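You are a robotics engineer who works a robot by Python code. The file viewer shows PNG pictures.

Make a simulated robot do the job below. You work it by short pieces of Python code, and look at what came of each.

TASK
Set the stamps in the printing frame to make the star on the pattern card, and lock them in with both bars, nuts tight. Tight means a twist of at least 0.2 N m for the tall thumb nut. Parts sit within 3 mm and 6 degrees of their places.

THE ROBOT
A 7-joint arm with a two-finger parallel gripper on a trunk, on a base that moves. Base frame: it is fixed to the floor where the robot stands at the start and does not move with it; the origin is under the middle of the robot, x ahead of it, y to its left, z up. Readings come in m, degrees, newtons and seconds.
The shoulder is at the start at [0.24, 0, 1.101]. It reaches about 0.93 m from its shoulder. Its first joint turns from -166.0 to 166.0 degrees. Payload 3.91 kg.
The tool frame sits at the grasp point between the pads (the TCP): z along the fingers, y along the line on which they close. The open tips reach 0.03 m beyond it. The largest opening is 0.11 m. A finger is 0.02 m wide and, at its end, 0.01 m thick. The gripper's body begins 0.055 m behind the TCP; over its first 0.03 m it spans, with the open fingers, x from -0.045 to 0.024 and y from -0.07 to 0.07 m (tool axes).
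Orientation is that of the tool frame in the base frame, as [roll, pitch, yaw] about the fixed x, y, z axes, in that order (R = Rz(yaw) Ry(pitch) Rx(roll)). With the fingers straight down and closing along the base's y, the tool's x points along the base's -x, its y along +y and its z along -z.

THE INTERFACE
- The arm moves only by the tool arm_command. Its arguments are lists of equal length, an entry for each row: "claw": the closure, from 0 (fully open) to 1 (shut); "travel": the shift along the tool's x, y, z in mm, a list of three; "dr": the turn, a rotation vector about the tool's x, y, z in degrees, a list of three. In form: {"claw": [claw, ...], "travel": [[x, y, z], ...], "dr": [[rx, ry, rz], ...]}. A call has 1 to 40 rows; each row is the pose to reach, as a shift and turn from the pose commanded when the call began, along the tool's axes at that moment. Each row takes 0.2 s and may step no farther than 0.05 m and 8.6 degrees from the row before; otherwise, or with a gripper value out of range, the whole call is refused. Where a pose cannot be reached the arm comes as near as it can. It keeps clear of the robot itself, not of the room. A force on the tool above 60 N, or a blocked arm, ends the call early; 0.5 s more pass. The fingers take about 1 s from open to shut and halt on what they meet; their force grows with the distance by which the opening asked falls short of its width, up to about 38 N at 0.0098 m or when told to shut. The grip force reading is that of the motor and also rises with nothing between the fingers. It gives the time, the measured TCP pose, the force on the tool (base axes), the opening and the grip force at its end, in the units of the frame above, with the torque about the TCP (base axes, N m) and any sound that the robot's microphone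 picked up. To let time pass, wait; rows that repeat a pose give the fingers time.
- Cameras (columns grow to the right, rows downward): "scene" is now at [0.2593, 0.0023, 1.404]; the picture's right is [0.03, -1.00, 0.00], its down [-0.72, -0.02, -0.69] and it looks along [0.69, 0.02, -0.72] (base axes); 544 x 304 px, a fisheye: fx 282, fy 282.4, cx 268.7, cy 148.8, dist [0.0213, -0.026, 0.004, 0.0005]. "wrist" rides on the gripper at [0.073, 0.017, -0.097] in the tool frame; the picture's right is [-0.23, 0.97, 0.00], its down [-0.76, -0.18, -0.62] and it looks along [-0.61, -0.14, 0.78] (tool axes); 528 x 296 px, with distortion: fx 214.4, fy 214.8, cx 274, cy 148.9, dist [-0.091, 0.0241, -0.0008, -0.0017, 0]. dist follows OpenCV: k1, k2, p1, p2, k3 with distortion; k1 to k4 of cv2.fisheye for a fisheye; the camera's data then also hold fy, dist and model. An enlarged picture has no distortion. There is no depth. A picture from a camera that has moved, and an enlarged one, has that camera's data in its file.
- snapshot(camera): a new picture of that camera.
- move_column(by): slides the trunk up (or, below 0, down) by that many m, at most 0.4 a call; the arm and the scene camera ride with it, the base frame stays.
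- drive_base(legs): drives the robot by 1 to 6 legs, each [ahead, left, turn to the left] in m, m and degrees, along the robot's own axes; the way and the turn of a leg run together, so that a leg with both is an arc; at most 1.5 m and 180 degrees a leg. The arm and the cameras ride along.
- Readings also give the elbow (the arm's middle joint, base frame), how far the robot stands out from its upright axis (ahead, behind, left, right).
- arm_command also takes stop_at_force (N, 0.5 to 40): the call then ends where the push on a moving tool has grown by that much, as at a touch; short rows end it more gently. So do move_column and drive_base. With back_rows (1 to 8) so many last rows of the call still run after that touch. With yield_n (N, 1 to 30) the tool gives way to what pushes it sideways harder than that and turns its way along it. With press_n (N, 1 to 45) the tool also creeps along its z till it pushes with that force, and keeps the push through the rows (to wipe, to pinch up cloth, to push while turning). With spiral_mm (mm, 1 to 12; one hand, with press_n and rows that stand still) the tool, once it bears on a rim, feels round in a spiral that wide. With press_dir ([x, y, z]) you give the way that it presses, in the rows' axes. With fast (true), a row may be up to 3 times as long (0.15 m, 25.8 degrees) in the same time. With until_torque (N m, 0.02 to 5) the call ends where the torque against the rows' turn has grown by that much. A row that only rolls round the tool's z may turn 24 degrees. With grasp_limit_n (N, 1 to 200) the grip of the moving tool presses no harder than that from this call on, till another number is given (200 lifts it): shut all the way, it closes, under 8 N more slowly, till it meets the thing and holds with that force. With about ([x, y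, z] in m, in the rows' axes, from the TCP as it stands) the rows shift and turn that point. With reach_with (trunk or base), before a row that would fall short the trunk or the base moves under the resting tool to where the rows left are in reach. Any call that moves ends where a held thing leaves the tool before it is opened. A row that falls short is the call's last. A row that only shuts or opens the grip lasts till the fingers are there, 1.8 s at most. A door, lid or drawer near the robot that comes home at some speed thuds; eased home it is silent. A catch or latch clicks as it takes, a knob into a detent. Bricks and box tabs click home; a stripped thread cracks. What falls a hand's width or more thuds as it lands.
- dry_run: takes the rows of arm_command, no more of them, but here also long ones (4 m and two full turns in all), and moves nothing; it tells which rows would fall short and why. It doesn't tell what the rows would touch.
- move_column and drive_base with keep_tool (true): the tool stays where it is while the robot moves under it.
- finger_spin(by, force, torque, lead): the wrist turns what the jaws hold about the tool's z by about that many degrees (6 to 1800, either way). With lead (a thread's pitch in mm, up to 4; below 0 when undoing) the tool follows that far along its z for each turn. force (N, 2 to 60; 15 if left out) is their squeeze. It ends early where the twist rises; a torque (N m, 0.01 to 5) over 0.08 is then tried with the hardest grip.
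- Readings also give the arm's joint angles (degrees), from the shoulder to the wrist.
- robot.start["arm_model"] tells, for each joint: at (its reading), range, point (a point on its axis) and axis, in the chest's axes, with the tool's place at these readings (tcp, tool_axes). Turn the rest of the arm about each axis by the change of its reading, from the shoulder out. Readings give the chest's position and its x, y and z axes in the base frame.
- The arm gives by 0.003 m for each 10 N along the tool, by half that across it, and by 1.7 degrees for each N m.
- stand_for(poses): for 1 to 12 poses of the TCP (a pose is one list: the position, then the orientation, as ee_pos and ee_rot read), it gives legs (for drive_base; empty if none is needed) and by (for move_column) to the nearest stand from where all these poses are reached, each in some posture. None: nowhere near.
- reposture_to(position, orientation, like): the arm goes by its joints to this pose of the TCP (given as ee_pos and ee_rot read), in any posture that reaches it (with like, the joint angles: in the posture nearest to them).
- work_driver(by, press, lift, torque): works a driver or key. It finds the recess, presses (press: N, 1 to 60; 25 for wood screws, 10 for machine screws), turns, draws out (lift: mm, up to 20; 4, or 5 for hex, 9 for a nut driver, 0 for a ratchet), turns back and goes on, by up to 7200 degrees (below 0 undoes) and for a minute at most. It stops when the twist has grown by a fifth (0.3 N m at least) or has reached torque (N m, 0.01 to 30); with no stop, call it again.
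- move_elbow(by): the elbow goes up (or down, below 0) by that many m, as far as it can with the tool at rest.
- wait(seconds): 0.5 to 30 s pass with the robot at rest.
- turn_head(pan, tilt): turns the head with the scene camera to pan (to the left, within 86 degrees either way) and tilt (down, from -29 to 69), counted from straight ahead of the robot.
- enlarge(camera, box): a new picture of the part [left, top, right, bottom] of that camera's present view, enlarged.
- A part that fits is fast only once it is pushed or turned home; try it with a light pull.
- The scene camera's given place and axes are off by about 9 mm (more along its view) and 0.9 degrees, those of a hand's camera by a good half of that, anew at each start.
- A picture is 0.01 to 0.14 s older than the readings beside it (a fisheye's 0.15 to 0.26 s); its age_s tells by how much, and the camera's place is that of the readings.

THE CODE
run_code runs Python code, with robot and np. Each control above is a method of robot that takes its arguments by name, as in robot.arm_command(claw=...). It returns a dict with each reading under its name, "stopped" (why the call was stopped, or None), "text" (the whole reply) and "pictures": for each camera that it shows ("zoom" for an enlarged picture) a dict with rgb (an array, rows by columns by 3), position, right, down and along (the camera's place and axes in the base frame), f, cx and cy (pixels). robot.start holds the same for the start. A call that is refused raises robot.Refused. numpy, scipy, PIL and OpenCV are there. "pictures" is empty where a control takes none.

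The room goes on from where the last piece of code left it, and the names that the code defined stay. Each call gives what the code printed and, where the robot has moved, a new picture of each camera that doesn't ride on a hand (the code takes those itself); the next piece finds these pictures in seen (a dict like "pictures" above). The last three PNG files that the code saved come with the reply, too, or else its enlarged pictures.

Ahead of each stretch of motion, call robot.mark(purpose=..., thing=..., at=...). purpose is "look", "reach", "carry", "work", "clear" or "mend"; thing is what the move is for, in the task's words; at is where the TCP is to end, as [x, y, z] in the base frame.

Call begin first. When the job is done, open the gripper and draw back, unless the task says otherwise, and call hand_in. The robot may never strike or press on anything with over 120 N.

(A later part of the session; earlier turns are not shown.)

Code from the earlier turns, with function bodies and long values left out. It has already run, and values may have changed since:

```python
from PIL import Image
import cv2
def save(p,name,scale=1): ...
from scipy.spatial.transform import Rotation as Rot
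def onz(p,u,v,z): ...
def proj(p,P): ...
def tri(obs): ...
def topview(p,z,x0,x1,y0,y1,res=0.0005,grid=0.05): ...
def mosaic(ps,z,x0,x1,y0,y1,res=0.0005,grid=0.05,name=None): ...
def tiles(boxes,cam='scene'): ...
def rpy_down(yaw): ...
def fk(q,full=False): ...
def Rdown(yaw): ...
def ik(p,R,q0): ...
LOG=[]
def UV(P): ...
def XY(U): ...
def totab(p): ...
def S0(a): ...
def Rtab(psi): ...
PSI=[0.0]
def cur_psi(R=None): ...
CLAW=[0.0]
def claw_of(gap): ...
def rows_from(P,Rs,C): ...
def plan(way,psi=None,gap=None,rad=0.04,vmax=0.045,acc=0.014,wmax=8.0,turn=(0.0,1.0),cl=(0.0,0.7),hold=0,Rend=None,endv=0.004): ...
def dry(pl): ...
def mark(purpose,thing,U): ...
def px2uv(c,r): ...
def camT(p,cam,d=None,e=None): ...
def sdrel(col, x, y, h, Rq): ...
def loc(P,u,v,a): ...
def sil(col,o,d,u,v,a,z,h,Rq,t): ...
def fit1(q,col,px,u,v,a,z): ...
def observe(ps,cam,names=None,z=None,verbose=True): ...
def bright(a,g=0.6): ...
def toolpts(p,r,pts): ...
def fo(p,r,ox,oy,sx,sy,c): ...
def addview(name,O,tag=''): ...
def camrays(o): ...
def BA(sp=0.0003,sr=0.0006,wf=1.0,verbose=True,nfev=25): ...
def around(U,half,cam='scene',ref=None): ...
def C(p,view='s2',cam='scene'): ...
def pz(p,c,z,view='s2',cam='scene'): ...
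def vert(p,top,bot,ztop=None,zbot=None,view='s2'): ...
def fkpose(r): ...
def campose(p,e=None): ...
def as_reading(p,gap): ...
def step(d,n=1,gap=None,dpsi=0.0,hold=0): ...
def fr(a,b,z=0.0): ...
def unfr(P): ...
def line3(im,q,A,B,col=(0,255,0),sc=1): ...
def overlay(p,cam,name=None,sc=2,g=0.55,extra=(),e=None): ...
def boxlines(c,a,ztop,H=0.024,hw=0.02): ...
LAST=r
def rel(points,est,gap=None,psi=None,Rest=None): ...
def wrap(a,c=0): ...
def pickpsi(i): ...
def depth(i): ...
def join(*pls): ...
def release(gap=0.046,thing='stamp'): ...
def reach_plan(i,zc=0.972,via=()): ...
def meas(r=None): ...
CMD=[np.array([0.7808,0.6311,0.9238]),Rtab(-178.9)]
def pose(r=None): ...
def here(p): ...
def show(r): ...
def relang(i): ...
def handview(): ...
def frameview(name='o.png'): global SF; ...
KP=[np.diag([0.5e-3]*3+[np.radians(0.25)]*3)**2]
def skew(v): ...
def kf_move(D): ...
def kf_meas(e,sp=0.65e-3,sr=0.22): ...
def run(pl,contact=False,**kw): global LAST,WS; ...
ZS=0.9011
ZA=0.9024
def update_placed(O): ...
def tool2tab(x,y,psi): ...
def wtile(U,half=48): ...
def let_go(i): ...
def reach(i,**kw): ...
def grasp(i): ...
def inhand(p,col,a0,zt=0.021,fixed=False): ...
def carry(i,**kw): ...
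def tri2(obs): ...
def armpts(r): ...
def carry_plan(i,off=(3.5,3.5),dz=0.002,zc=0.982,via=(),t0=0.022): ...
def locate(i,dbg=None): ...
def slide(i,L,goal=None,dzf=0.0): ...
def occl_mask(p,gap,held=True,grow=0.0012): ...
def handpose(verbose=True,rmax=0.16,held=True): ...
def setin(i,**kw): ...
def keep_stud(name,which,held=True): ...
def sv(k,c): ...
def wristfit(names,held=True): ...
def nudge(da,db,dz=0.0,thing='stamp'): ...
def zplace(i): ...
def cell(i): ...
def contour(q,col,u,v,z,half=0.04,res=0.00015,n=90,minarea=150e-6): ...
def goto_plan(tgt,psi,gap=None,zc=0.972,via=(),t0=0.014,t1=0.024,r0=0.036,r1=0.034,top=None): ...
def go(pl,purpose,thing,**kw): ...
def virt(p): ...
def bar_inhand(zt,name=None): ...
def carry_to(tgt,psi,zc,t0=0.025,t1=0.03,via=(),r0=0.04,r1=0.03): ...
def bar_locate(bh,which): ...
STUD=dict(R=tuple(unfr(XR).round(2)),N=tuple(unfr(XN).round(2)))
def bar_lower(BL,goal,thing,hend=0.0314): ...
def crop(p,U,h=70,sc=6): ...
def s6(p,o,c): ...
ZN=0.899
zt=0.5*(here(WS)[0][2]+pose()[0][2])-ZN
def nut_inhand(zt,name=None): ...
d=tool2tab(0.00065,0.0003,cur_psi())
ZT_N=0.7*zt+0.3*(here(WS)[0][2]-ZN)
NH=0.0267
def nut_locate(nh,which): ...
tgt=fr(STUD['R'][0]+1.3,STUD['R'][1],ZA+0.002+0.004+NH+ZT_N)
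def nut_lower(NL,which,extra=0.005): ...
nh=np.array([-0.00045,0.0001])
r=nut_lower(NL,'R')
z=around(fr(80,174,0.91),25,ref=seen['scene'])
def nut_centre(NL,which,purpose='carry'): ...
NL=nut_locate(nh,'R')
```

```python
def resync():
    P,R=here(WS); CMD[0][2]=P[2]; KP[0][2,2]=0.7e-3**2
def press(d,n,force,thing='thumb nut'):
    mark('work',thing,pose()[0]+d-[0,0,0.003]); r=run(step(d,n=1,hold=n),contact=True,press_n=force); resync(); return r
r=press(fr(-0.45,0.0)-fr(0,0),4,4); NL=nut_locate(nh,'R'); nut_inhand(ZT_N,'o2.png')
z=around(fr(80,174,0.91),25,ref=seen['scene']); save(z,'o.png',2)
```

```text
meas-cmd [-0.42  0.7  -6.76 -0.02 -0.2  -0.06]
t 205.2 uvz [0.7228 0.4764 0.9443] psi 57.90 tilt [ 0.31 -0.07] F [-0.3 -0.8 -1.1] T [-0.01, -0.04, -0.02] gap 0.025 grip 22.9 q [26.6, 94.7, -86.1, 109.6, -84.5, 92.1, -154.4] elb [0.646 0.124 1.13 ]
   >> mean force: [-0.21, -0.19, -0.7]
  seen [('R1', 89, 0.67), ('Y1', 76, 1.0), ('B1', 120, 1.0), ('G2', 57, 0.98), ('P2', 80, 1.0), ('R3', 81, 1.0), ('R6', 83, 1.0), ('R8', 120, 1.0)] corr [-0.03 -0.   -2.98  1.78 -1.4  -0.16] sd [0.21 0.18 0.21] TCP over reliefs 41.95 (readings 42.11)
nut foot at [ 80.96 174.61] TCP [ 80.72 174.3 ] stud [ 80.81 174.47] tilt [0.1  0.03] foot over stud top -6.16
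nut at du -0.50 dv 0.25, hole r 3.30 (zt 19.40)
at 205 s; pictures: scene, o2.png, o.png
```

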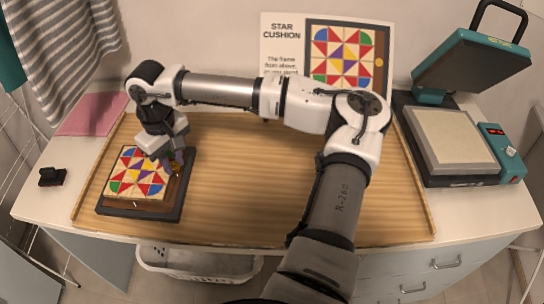

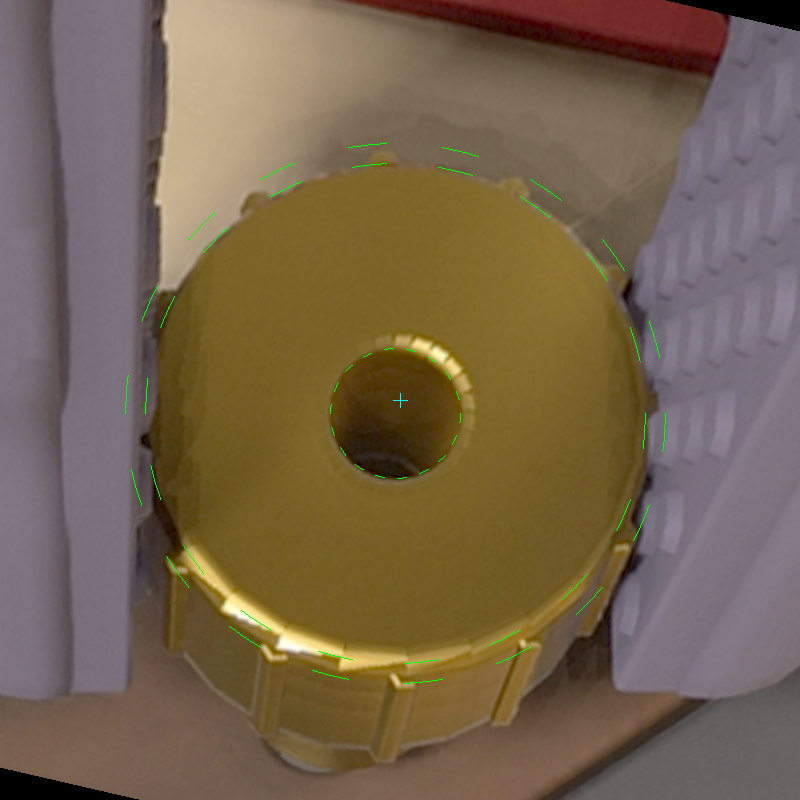

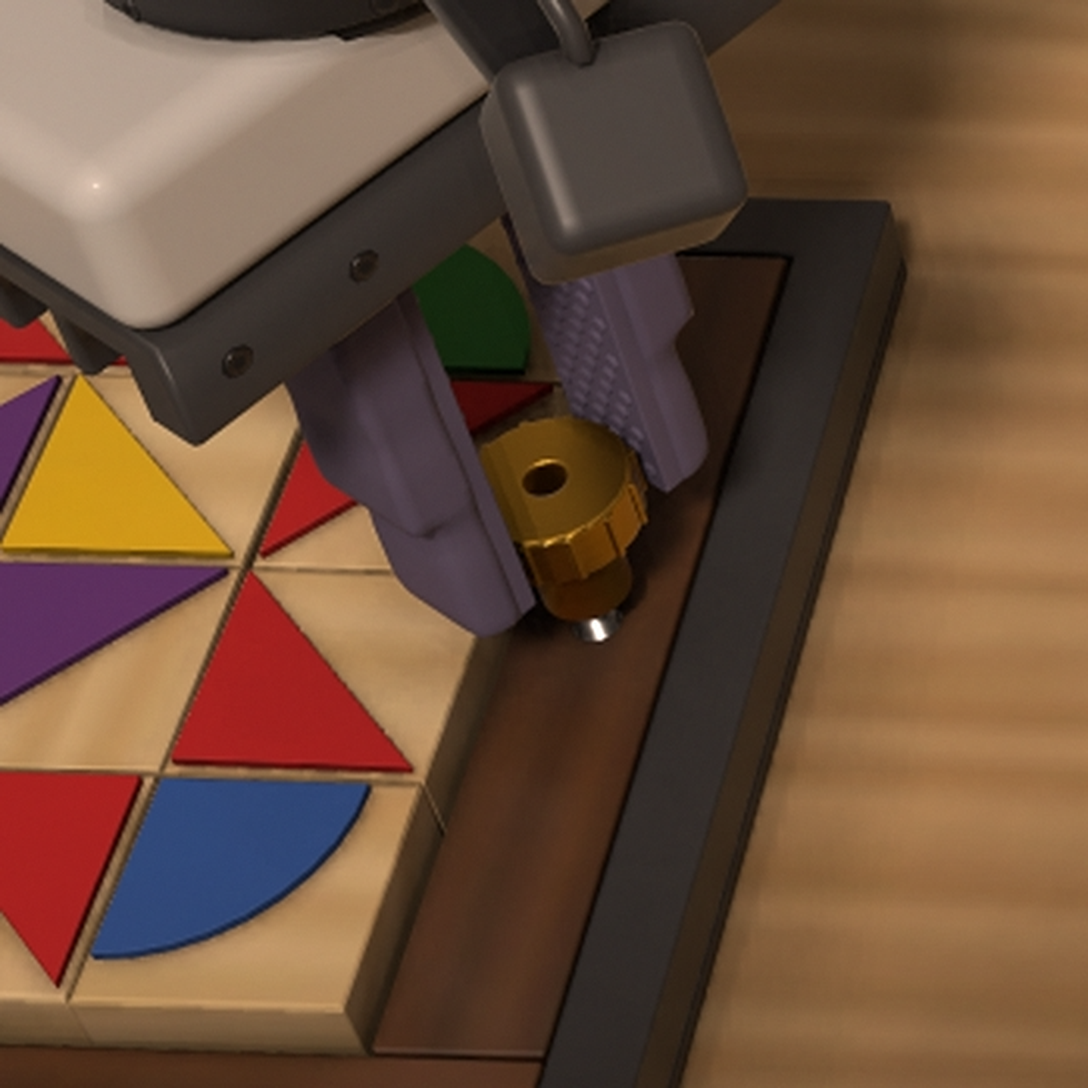

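```python
def roll_plan(deg,pre=0,post=1,per=23.0):
    p0,R0=pose(); n=int(np.ceil(abs(deg)/per))+1
    w=np.r_[0.5,np.ones(n-2),0.5]; a=np.r_[np.zeros(pre),np.cumsum(w)/w.sum()*deg,np.full(post,deg)]
    return dict(P=[p0]*len(a),Rs=[R0@Rot.from_euler('z',x,degrees=True).as_matrix() for x in a],C=[CLAW[0]]*len(a),psi=PSI[0]-deg)
mark('work','thumb nut',pose()[0]-[0,0,0.002])
r=run(roll_plan(300,pre=4),contact=True,press_n=4,until_torque=0.15); resync()
NL=nut_locate(nh,'R'); nut_inhand(ZT_N,'o2.png')
z=around(fr(80,174,0.91),25,ref=seen['scene']); save(z,'o.png',2)
```

```text
meas-cmd [ 0.19  0.3  -3.95  0.13  0.17 -0.14]
t 209.6 uvz [0.7233 0.4769 0.9404] psi -242.10 tilt [-0.14  0.04] F [-2.6 -0.9  5.5] T [-0.02, 0.04, 0.01] gap 0.025 grip 22.9 q [25.2, 114.2, -101.1, 109.4, -69.7, 72.4, 141.1] elb [0.625 0.142 1.244]
  seen [('G2', 98, 0.99), ('P2', 34, 1.0), ('R5', 82, 0.96), ('R6', 84, 1.0)] corr [-0.34  0.24 -0.8   0.82 -0.07 -0.2 ] sd [0.27 0.32 0.32] TCP over reliefs 37.94 (readings 38.16)
nut foot at [ 81.05 174.39] TCP [ 81.  174.1] stud [ 80.81 174.47] tilt [-0.21  0.19] foot over stud top -10.16
nut at du -0.40 dv 0.15, hole r 3.30 (zt 19.40)
at 210 s; pictures: scene, o2.png, o.png
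```

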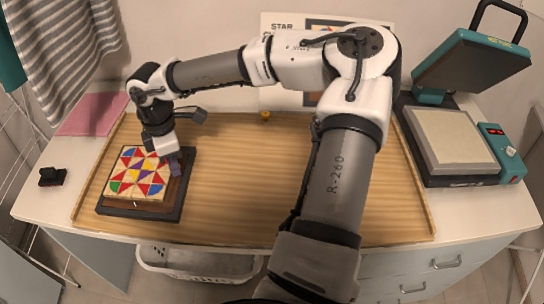

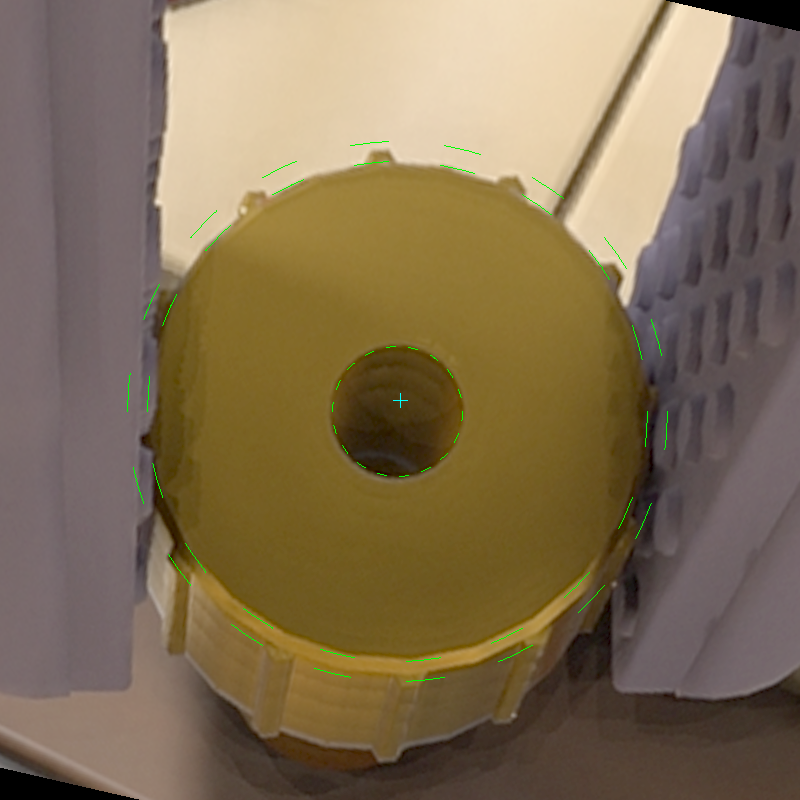

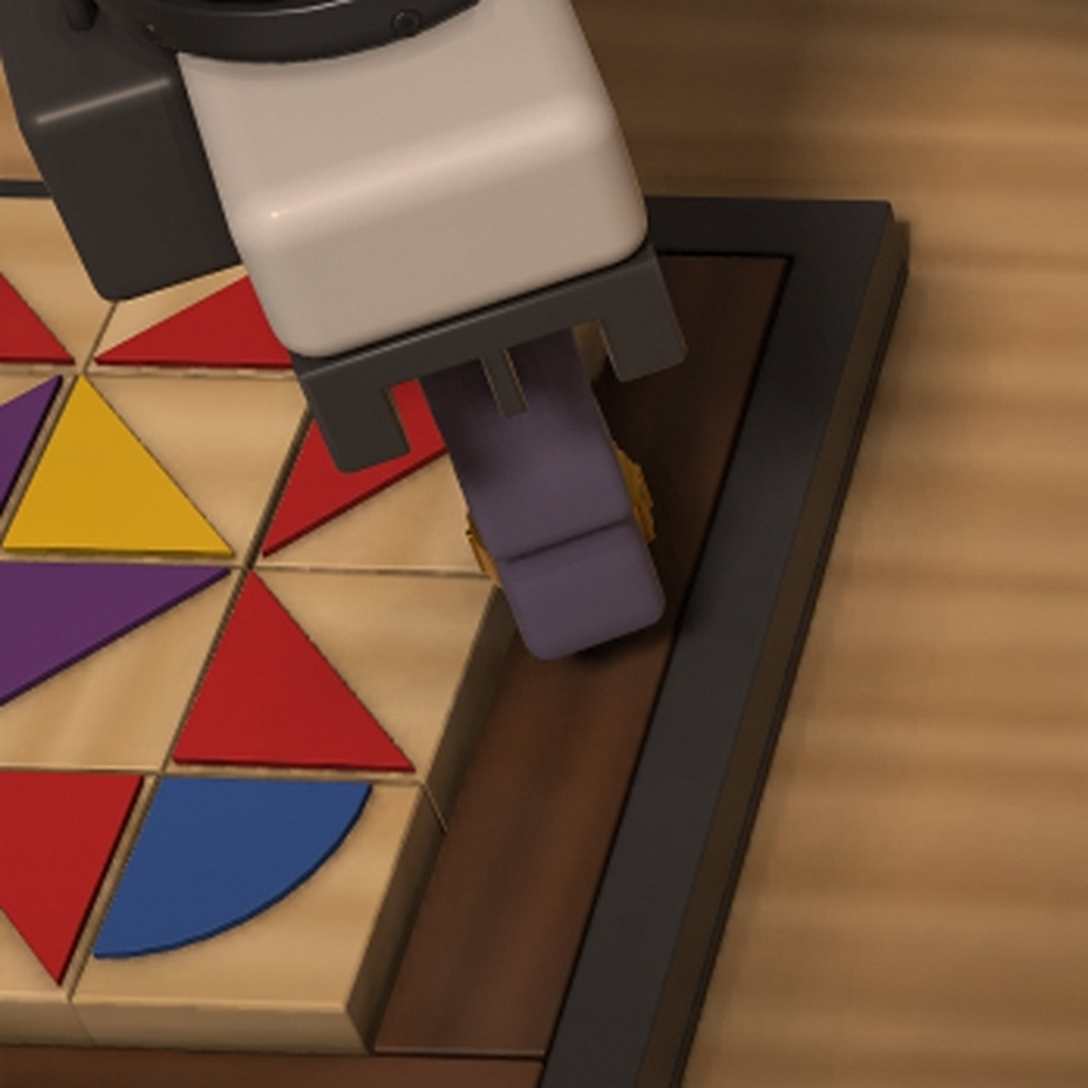

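```python
mark('work','thumb nut',pose()[0]-[0,0,0.003])
run(step([-0.0003,-0.0001,0.0012]),contact=True)
def spin(**kw):
    global LAST,WS
    r=robot.finger_spin(**kw); LAST=r; LOG.append({k:v for k,v in r.items() if k!='pictures'}); WS=robot.snapshot(camera='wrist')['pictures']['wrist']
    P,R=here(WS); CMD[0]=P; CMD[1]=R; KP[0]=np.diag([0.6e-3]*3+[np.radians(0.2)]*3)**2; CLAW[0]=claw_of(r['finger_gap'])
    PSI[0]=wrap(cur_psi(R),-98.3-r['joint angles'][6]); print(r['text']); show(r); return r
r=spin(by=1800,force=15,torque=0.3,lead=1.0); save(WS,'w.png',2)
z=around(fr(80,174,0.91),25,ref=seen['scene']); save(z,'o.png',2)
```

```text
meas-cmd [ 0.47  0.37 -1.18  0.19  0.18 -0.14]
t 210.1 uvz [0.7233 0.4769 0.9404] psi -242.10 tilt [-0.18  0.13] F [-0.4  0.1 -0.2] T [0.04, 0.03, 0.01] gap 0.025 grip 22.6 q [25.6, 113.0, -100.0, 109.6, -70.7, 73.6, 141.6] elb [0.624 0.141 1.234]
clock: 277.7
ee_pos: [0.8054, 0.315, 0.9379]
ee_rot: [180.0, 0.5, -84.3]
ft_force: [0.7, 0.9, 0.8]
mean force: [0.12, 0.04, 0.04]
wrist_torque: [-0.02, 0.02, 0.04]
finger_gap: 0.04
grip_force: 0.0
joint angles: [23.2, 122.1, -108.1, 109.8, -62.7, 64.3, 147.8]
elbow: [0.6294, 0.0306, 1.2833]
trunk travel left (down, up): [-0.616, 0.067]
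robot x, y, heading: [0.1209, 0.2293, -11.8]
stands out: [0.715, 0.34, 0.34, 0.34]
chest position: [0.2561, 0.1997, 1.1015]
chest axes: [[0.9793, -0.2026, 0.0], [0.2026, 0.9793, 0.0], [0.0, 0.0, 1.0]]
head pan, tilt: [1.4, 46.1]
fingers rolled: 1090.0
strokes: 7
t 277.7 uvz [0.7223 0.4756 0.9379] psi -252.30 tilt [-0.15  0.48] F [0.5 1.  0.8] T [-0.02, 0.02, 0.04] gap 0.04 grip 0.0 q [23.2, 122.1, -108.1, 109.8, -62.7, 64.3, 147.8] elb [0.609 0.161 1.283]
   >> mean force: [0.12, 0.04, 0.04]
   >> fingers rolled: 1090.0
   >> strokes: 7
at 278 s; pictures: scene, w.png, o.png
```

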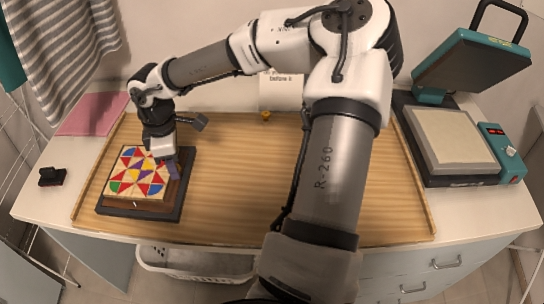

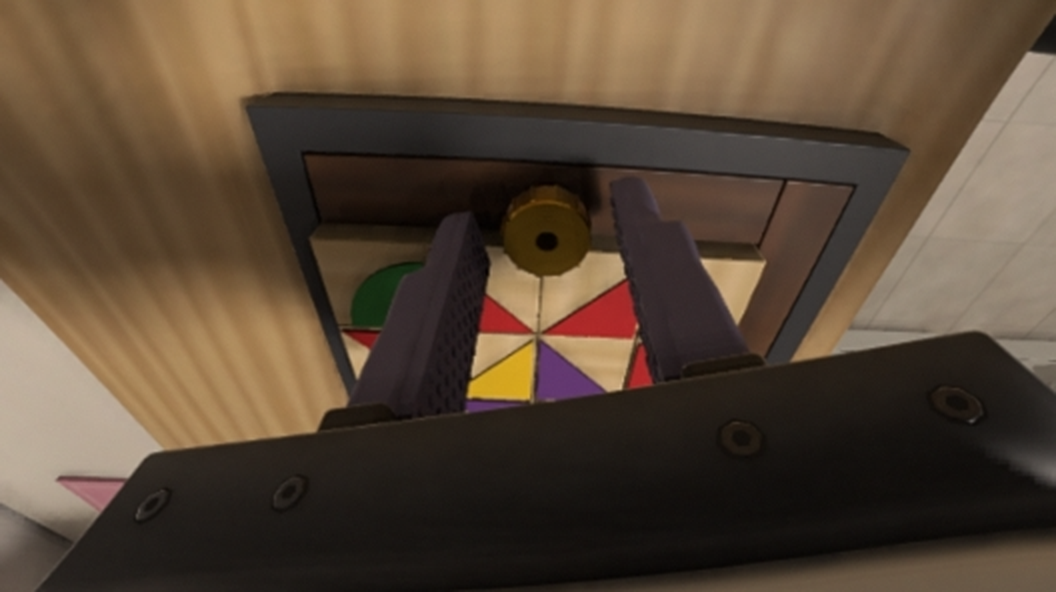

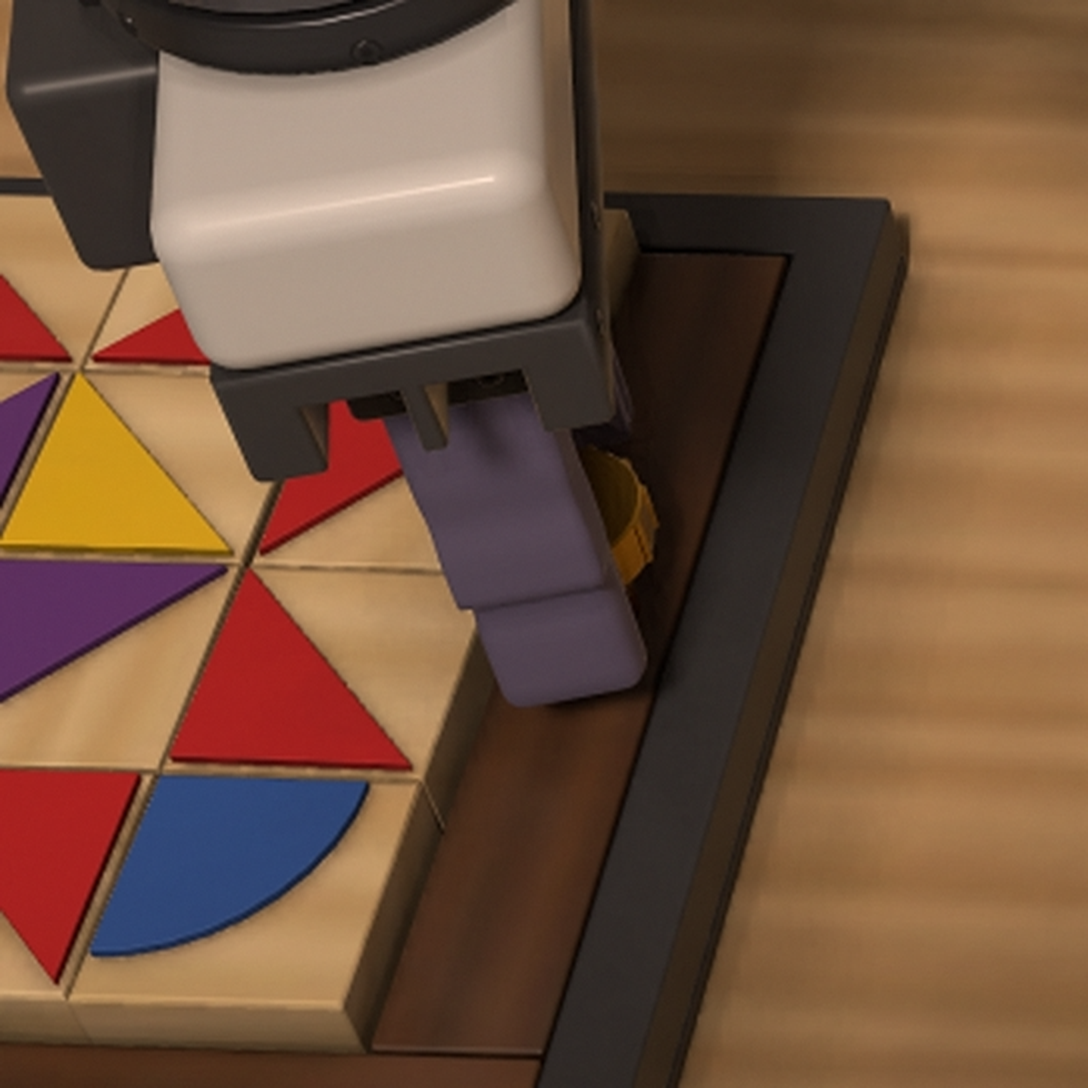

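```python
print({k:v for k,v in r.items() if k not in ('text','pictures')})
def nut_height(which,zt0):
    e,P,R,_,n=handpose(held=False); n2=nut_inhand(zt0,'o2.png')
    # the nut's axis is the stud's: solve for the height at which the hole's ray meets it
    p=handview(); q=camT(p,'wrist',None,e); X=P+R@np.array([-n2[0],n2[1],zt0]); d=X-q['position']; S=fr(*STUD[which])
    t=((S-q['position'])[:2]@d[:2])/(d[:2]@d[:2]); Y=q['position']+t*d
    print('TCP',unfr(P).round(2),'nut top over reliefs %.2f'%((Y[2]-ZS)*1e3),'miss',(unfr(Y)-STUD[which]).round(2)); return Y[2]-ZS
nut_height('R',0.0195)
```

```text
{'stopped': None, 'clock': 277.7, 'ee_pos': [0.8054, 0.315, 0.9379], 'ee_rot': [180.0, 0.5, -84.3], 'ft_force': [0.7, 0.9, 0.8], 'mean force': [0.12, 0.04, 0.04], 'wrist_torque': [-0.02, 0.02, 0.04], 'finger_gap': 0.04, 'grip_force': 0.0, 'joint angles': [23.2, 122.1, -108.1, 109.8, -62.7, 64.3, 147.8], 'elbow': [0.6294, 0.0306, 1.2833], 'trunk travel left (down, up)': [-0.616, 0.067], 'robot x, y, heading': [0.1209, 0.2293, -11.8], 'stands out': [0.715, 0.34, 0.34, 0.34], 'chest position': [0.2561, 0.1997, 1.1015], 'chest axes': [[0.9793, -0.2026, 0.0], [0.2026, 0.9793, 0.0], [0.0, 0.0, 1.0]], 'head pan, tilt': [1.4, 46.1], 'fingers rolled': 1090.0, 'strokes': 7}
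  seen [('R1', 78, 0.54), ('G2', 62, 0.98), ('P2', 76, 1.0), ('Y2', 71, 0.92), ('R6', 85, 1.0)] corr [ 0.04  0.05 -0.38  1.8   1.2   0.13] sd [0.29 0.33 0.32] TCP over reliefs 35.90 (readings 35.76)
nut at du -0.10 dv 0.20, hole r 3.30 (zt 19.50)
TCP [ 80.98 174.85] nut top over reliefs 15.83 miss [0.38 0.02]
at 278 s; pictures: o2.png
```

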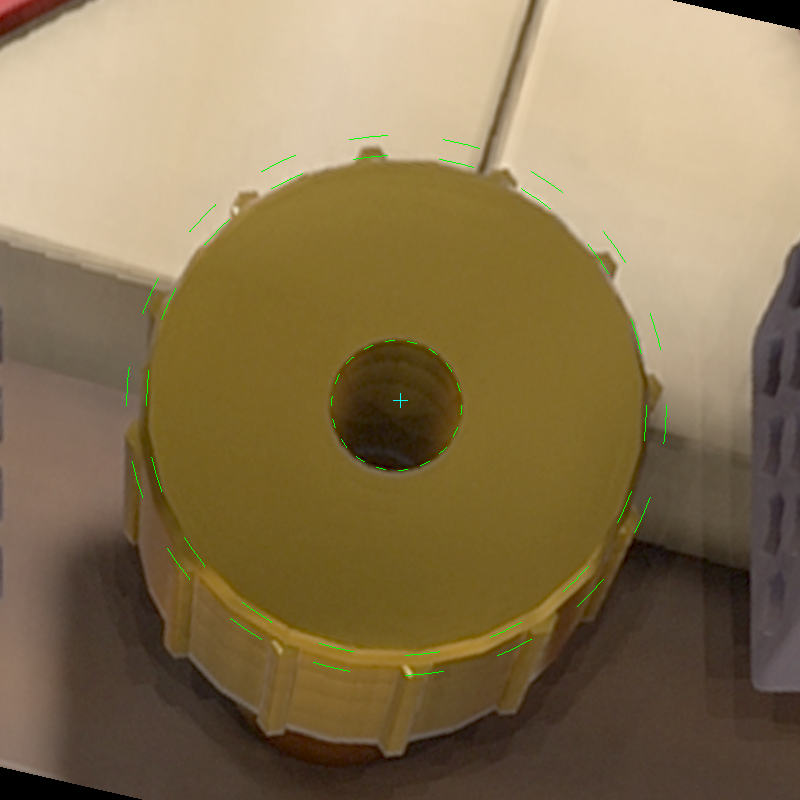

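```python
mark('work','thumb nut',pose()[0]-[0,0,0.001])
r=spin(by=900,force=15,torque=0.3,lead=1.0); print(r['stopped']); nut_height('R',0.0195)
z=around(fr(80,174,0.91),25,ref=seen['scene']); save(z,'o.png',2)
```

```text
clock: 315.0
ee_pos: [0.8052, 0.3156, 0.9363]
ee_rot: [-179.9, 0.1, -20.4]
ft_force: [-0.4, -0.3, 0.6]
mean force: [-0.17, 0.06, 0.01]
wrist_torque: [-0.02, 0.01, 0.01]
finger_gap: 0.0393
grip_force: 0.0
joint angles: [25.1, 114.9, -101.9, 109.9, -69.5, 71.3, 87.4]
elbow: [0.6426, 0.0099, 1.2468]
trunk travel left (down, up): [-0.615, 0.067]
robot x, y, heading: [0.1209, 0.2293, -11.8]
stands out: [0.75, 0.34, 0.34, 0.34]
chest position: [0.2561, 0.1997, 1.1015]
chest axes: [[0.9793, -0.2026, 0.0], [0.2026, 0.9793, 0.0], [0.0, 0.0, 1.0]]
head pan, tilt: [1.4, 46.1]
fingers rolled: 296.0
strokes: 4
stopped: the twist at the wrist rose to the torque asked for
t 315.0 uvz [0.722  0.4761 0.9363] psi -188.40 tilt [-0.08  0.11] F [-0.3 -0.4  0.6] T [-0.02, 0.01, 0.01] gap 0.0393 grip 0.0 q [25.1, 114.9, -101.9, 109.9, -69.5, 71.3, 87.4] elb [0.626 0.143 1.247]
   >> mean force: [-0.17, 0.06, 0.01]
   >> fingers rolled: 296.0
   >> strokes: 4
the twist at the wrist rose to the torque asked for
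  seen [('R1', 115, 1.0), ('Y1', 105, 1.0), ('B1', 58, 1.0), ('G2', 120, 1.0), ('R2', 116, 0.73), ('P1', 120, 1.0), ('P2', 72, 1.0), ('Y2', 116, 0.54), ('R4', 120, 0.99), ('R5', 120, 1.0), ('R6', 82, 0.44), ('R7', 120, 0.99)] corr [-0.65  0.49 -0.99  1.07  0.51  0.17] sd [0.15 0.11 0.15] TCP over reliefs 34.51 (readings 34.33)
nut at du -0.50 dv 0.00, hole r 3.40 (zt 19.50)
TCP [ 81.92 174.1 ] nut top over reliefs 16.13 miss [-0.01 -0.02]
at 315 s; pictures: scene, o2.png, o.png
```

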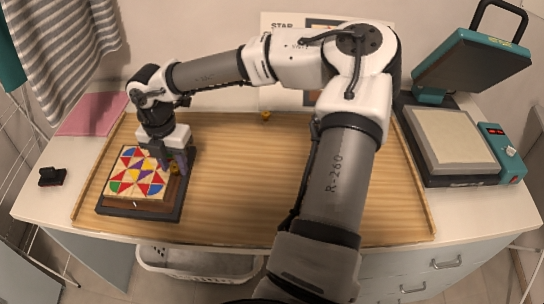

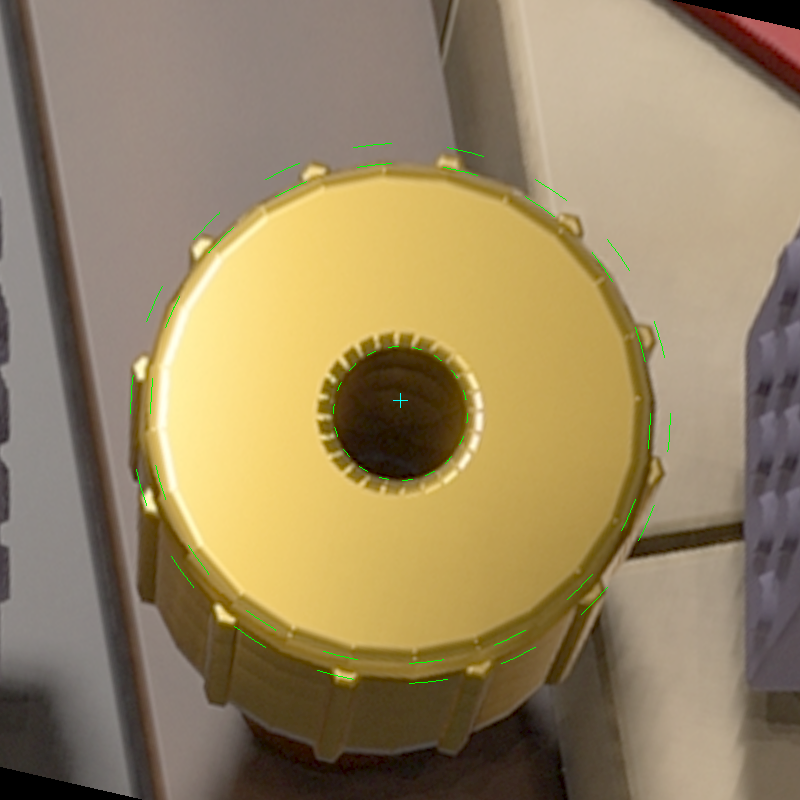

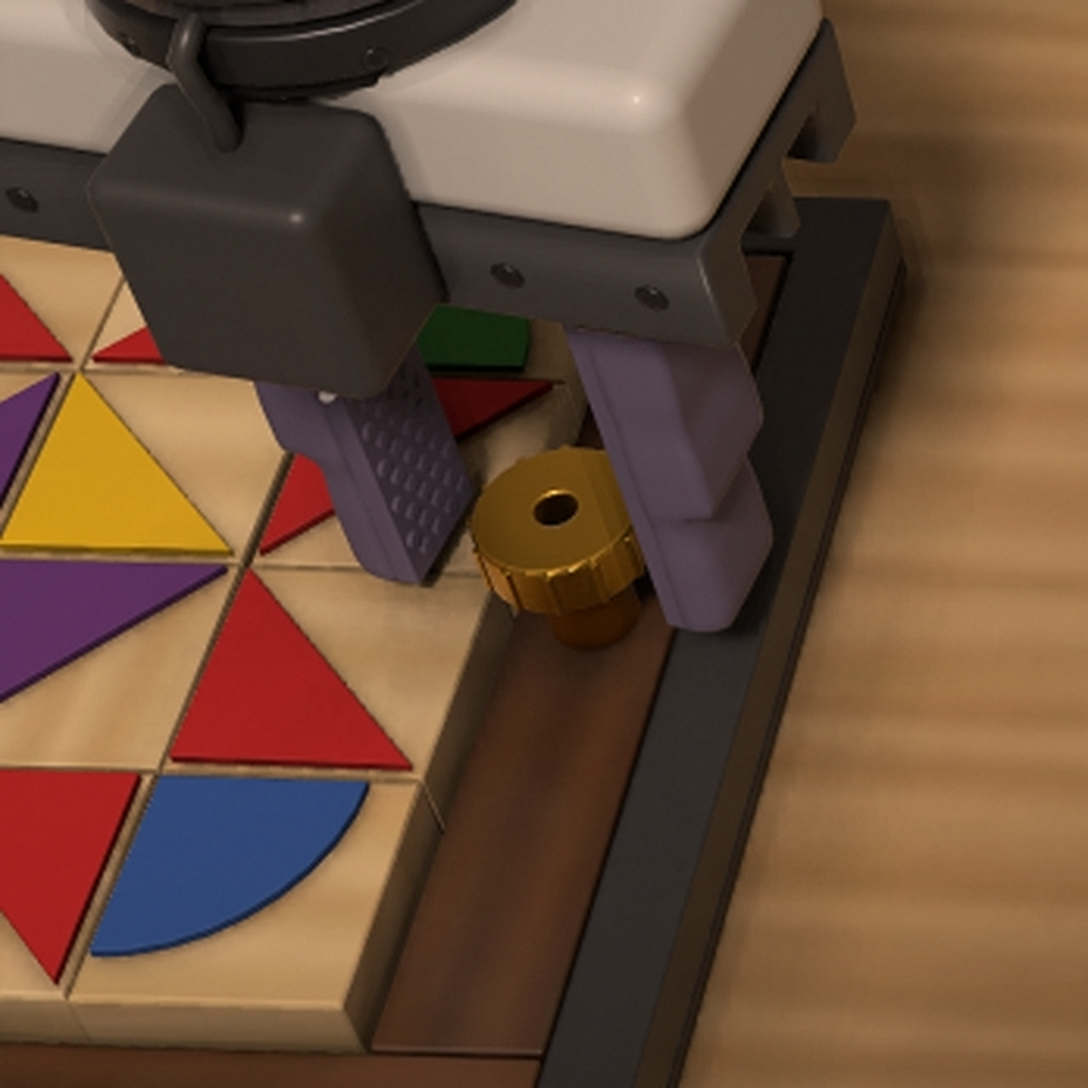

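```python
go(goto_plan([0.9477,0.2756,ZN-0.0105+0.03],-92,gap=0.042,zc=0.985,t0=0.02,r0=0.03),'reach','thumb nut')
O=frameview('o.png'); update_placed(O)
zt=0.5*(here(WS)[0][2]+pose()[0][2])-ZN; nh=nut_inhand(zt,'o2.png')
```

```text
meas-cmd [ 0.33 -0.28 -0.39  0.02 -0.09  0.27]
t 318.7 uvz [0.9481 0.2755 0.918 ] psi -91.80 tilt [ 0.1 -0. ] F [-0.4 -0.5 -0.2] T [0.01, 0.02, 0.0] gap 0.0417 grip 0.1 q [31.6, 94.1, -92.4, 67.2, -85.3, 89.3, -52.5] elb [0.637 0.094 1.127]
R1 frame pos [ 60.26 141.57] angle 0.13 res 0.05 1.00
Y1 frame pos [100.52  60.1 ] angle -0.54 res 0.07 0.99
B1 frame pos [140.8  140.41] angle -0.12 res 0.05 1.00
G1 frame pos [140.09  19.62] angle -0.21 res 0.05 1.00
G2 frame pos [ 20.04 141.14] angle -0.25 res 0.05 1.00
R2 frame pos [99.93 19.83] angle 0.08 res 0.04 1.00
P1 frame pos [60.36 59.94] angle 0.08 res 0.04 1.00
P2 frame pos [100.17 100.41] angle -0.02 res 0.11 1.00
Y2 frame pos [60.13 99.85] angle 0.20 res 0.19 0.97
R3 frame pos [140.77  59.96] angle -0.41 res 0.17 1.00
R4 frame pos [19.9  60.73] angle 0.00 res 0.05 1.00
R5 frame pos [ 19.87 100.99] angle -0.08 res 0.06 1.00
R6 frame pos [100.3  140.66] angle -0.69 res 0.07 1.00
R7 frame pos [59.97 19.95] angle 0.20 res 0.05 1.00
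B2 frame pos [19.99 20.43] angle 0.21 res 0.08 1.00
R8 frame pos [140.15 100.05] angle -0.10 res 0.10 1.00
nut at du -0.05 dv 1.25, hole r 3.30 (zt 19.17)
at 319 s; pictures: scene, o.png, o2.png
```

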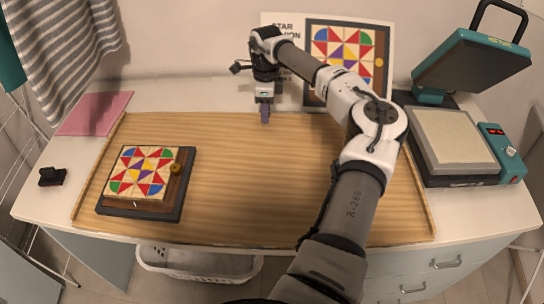

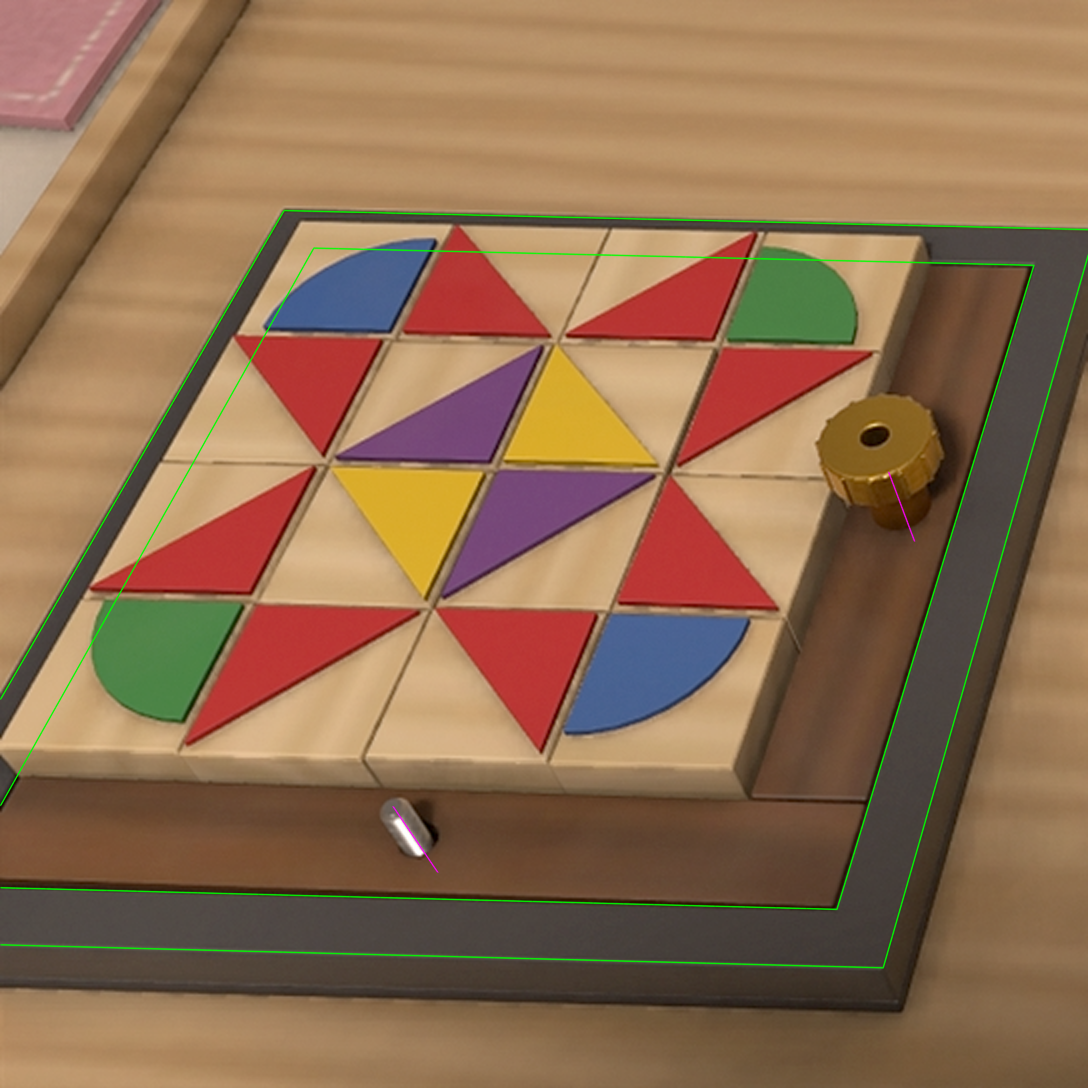

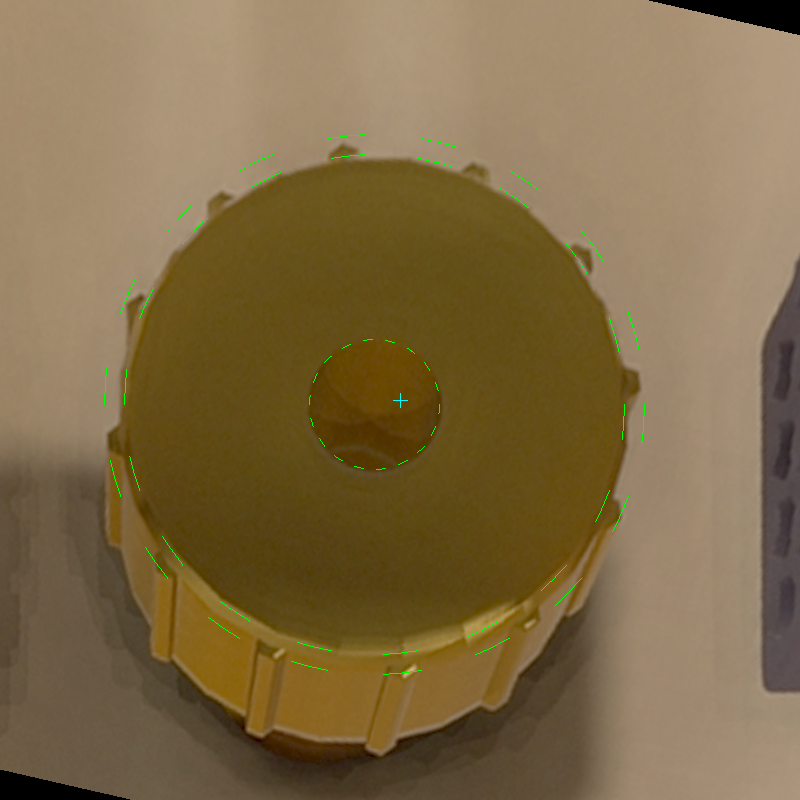

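```python
d=tool2tab(nh[0],nh[1],cur_psi()); mark('reach','thumb nut',pose()[0]+d)
r=run(step(d,gap=0.018,hold=1),contact=True); assert 0.022<r['finger_gap']<0.029
ZT_N=0.7*zt+0.3*(here(WS)[0][2]-ZN); nh=nut_inhand(ZT_N)
tgt=fr(STUD['N'][0]+1.8,STUD['N'][1]+0.2,ZA+0.002+0.004+NH+ZT_N)-tool2tab(nh[0],nh[1],30)
pl=carry_to(tgt,30,0.995); pl=dict(pl,P=pl['P']+pl['P'][-1:],Rs=pl['Rs']+pl['Rs'][-1:],C=pl['C']+pl['C'][-1:])
go(pl,'carry','thumb nut'); save(WS,'w.png',2); nh=nut_inhand(ZT_N,'o2.png'); NL=nut_locate(nh,'N')
```

```text
meas-cmd [-0.63  0.34 -0.53 -0.03 -0.06  0.26]
t 319.5 uvz [0.948  0.2761 0.9181] psi -91.80 tilt [ 0.1 -0. ] F [-0.5 -0.  -0.3] T [-0.01, -0.04, -0.01] gap 0.0252 grip 24.4 q [31.4, 94.1, -92.5, 66.9, -85.3, 89.3, -52.7] elb [0.637 0.096 1.122]
nut at du -0.30 dv 0.20, hole r 3.30 (zt 19.03)
meas-cmd [ 0.39  1.14  1.31  0.15 -0.11 -0.19]
t 324.1 uvz [0.6275 0.5559 0.9556] psi 29.80 tilt [0.04 0.14] F [ 0.3 -0.   0.3] T [0.02, 0.03, -0.03] gap 0.0252 grip 24.4 q [14.7, 95.9, -84.3, 115.4, -82.3, 92.4, -108.3] elb [0.663 0.195 1.139]
   >> mean force: [0.28, -0.21, -0.33]
nut at du -0.30 dv 0.20, hole r 3.30 (zt 19.03)
  seen [('Y1', 79, 1.0), ('B1', 73, 1.0), ('P2', 64, 1.0), ('R3', 84, 0.57), ('R6', 77, 1.0), ('R8', 73, 0.89)] corr [ 0.3   0.19 -0.91  1.41 -0.54 -0.66] sd [0.24 0.29 0.28] TCP over reliefs 52.07 (readings 52.73)
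nut foot at [174.14  93.17] TCP [173.92  93.33] stud [174.37  93.43] tilt [0.17 0.17] foot over stud top 4.34
at 324 s; pictures: scene, w.png, o2.png
```

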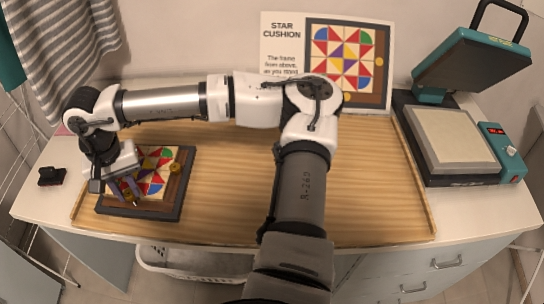

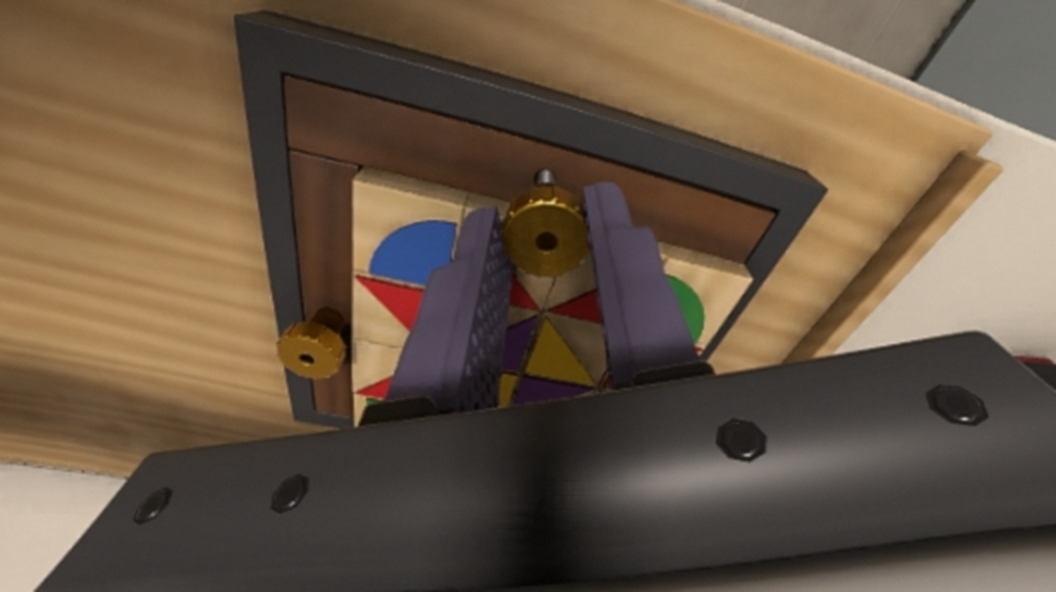

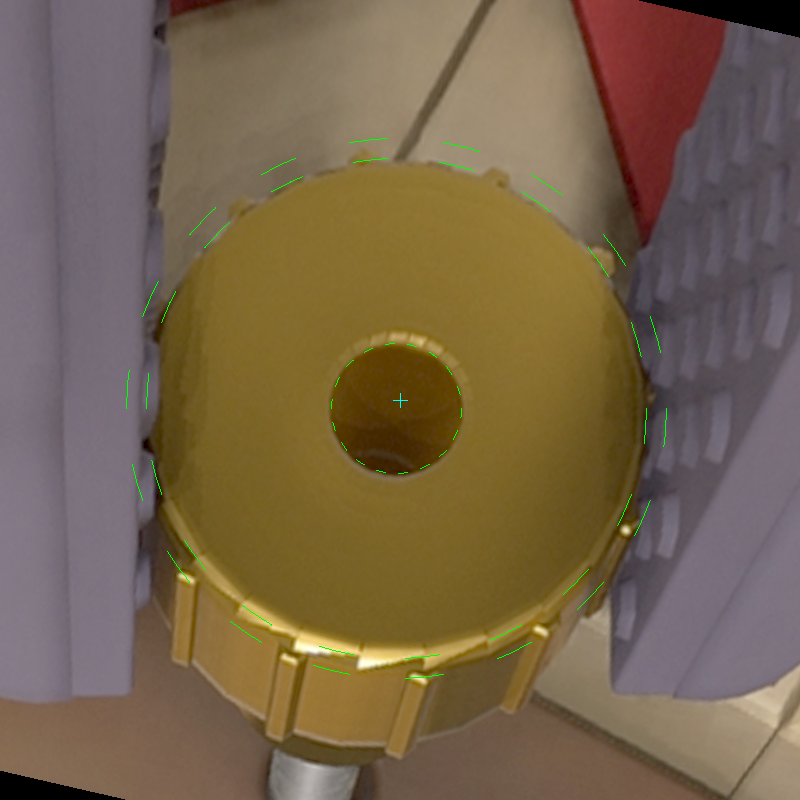

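```python
mark('carry','thumb nut',pose()[0]-[0,0,0.0022])
run(step([0,0,-0.0022],n=2,hold=1),contact=True); NL=nut_locate(nh,'N'); save(WS,'w.png',1.5)
```

```text
meas-cmd [-1.78  0.67 -1.24  0.15 -0.13 -0.09]
t 324.9 uvz [0.6256 0.5564 0.9509] psi 29.80 tilt [0.12 0.19] F [ 0.3 -0.   0.7] T [-0.02, 0.01, 0.03] gap 0.0252 grip 24.6 q [14.7, 95.7, -84.6, 115.6, -82.6, 92.2, -108.1] elb [0.662 0.192 1.137]
  seen [('Y1', 78, 1.0), ('B1', 72, 1.0), ('P2', 64, 1.0), ('R3', 84, 0.51), ('R6', 78, 1.0), ('R8', 73, 1.0)] corr [ 0.19  0.05 -0.57  2.48 -0.28 -0.21] sd [0.25 0.29 0.27] TCP over reliefs 49.39 (readings 49.60)
nut foot at [174.9   93.12] TCP [174.58  93.36] stud [174.37  93.43] tilt [0.05 0.27] foot over stud top 1.66
at 325 s; pictures: scene, w.png
```

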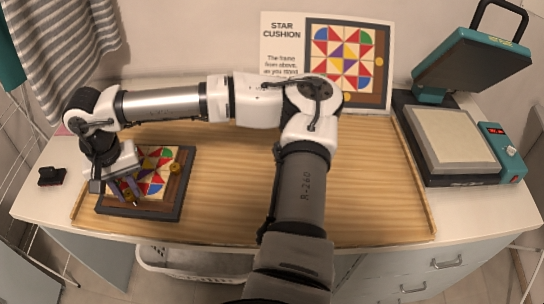

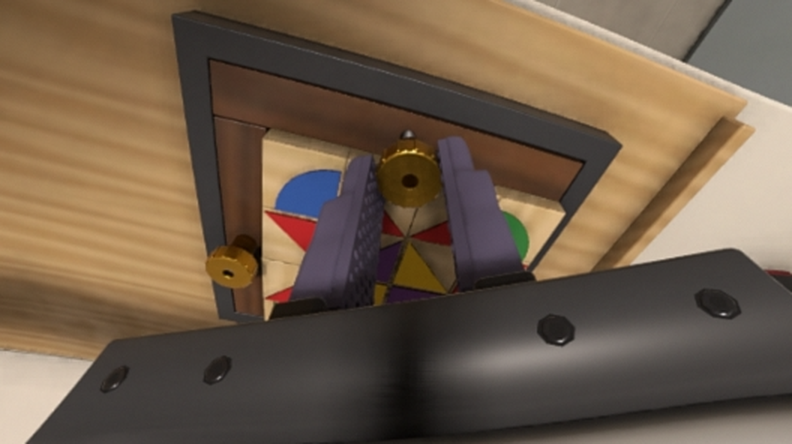

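```python
r=press(fr(-0.35,0.2)-fr(0,0),7,4); NL=nut_locate(nh,'N'); save(WS,'w.png',1.5)
```

```text
meas-cmd [ -1.2   -0.74 -10.96   0.04  -0.12   0.47]
t 326.9 uvz [0.6269 0.5544 0.9423] psi 30.40 tilt [0.17 0.1 ] F [-0.4  0.2 -0.5] T [0.01, 0.0, -0.02] gap 0.0252 grip 24.7 q [14.7, 95.1, -85.7, 115.8, -83.6, 91.5, -108.7] elb [0.667 0.193 1.131]
   >> mean force: [-0.33, -0.02, -0.49]
  seen [('Y1', 75, 0.95), ('B1', 73, 1.0), ('P2', 65, 1.0), ('R3', 86, 0.9), ('R6', 78, 1.0), ('R8', 73, 1.0)] corr [-0.06  0.04  0.26  2.2   0.63  0.01] sd [0.28 0.29 0.28] TCP over reliefs 39.26 (readings 39.26)
nut foot at [174.76  93.44] TCP [174.38  93.56] stud [174.37  93.43] tilt [-0.03  0.12] foot over stud top -8.47
at 327 s; pictures: scene, w.png
```

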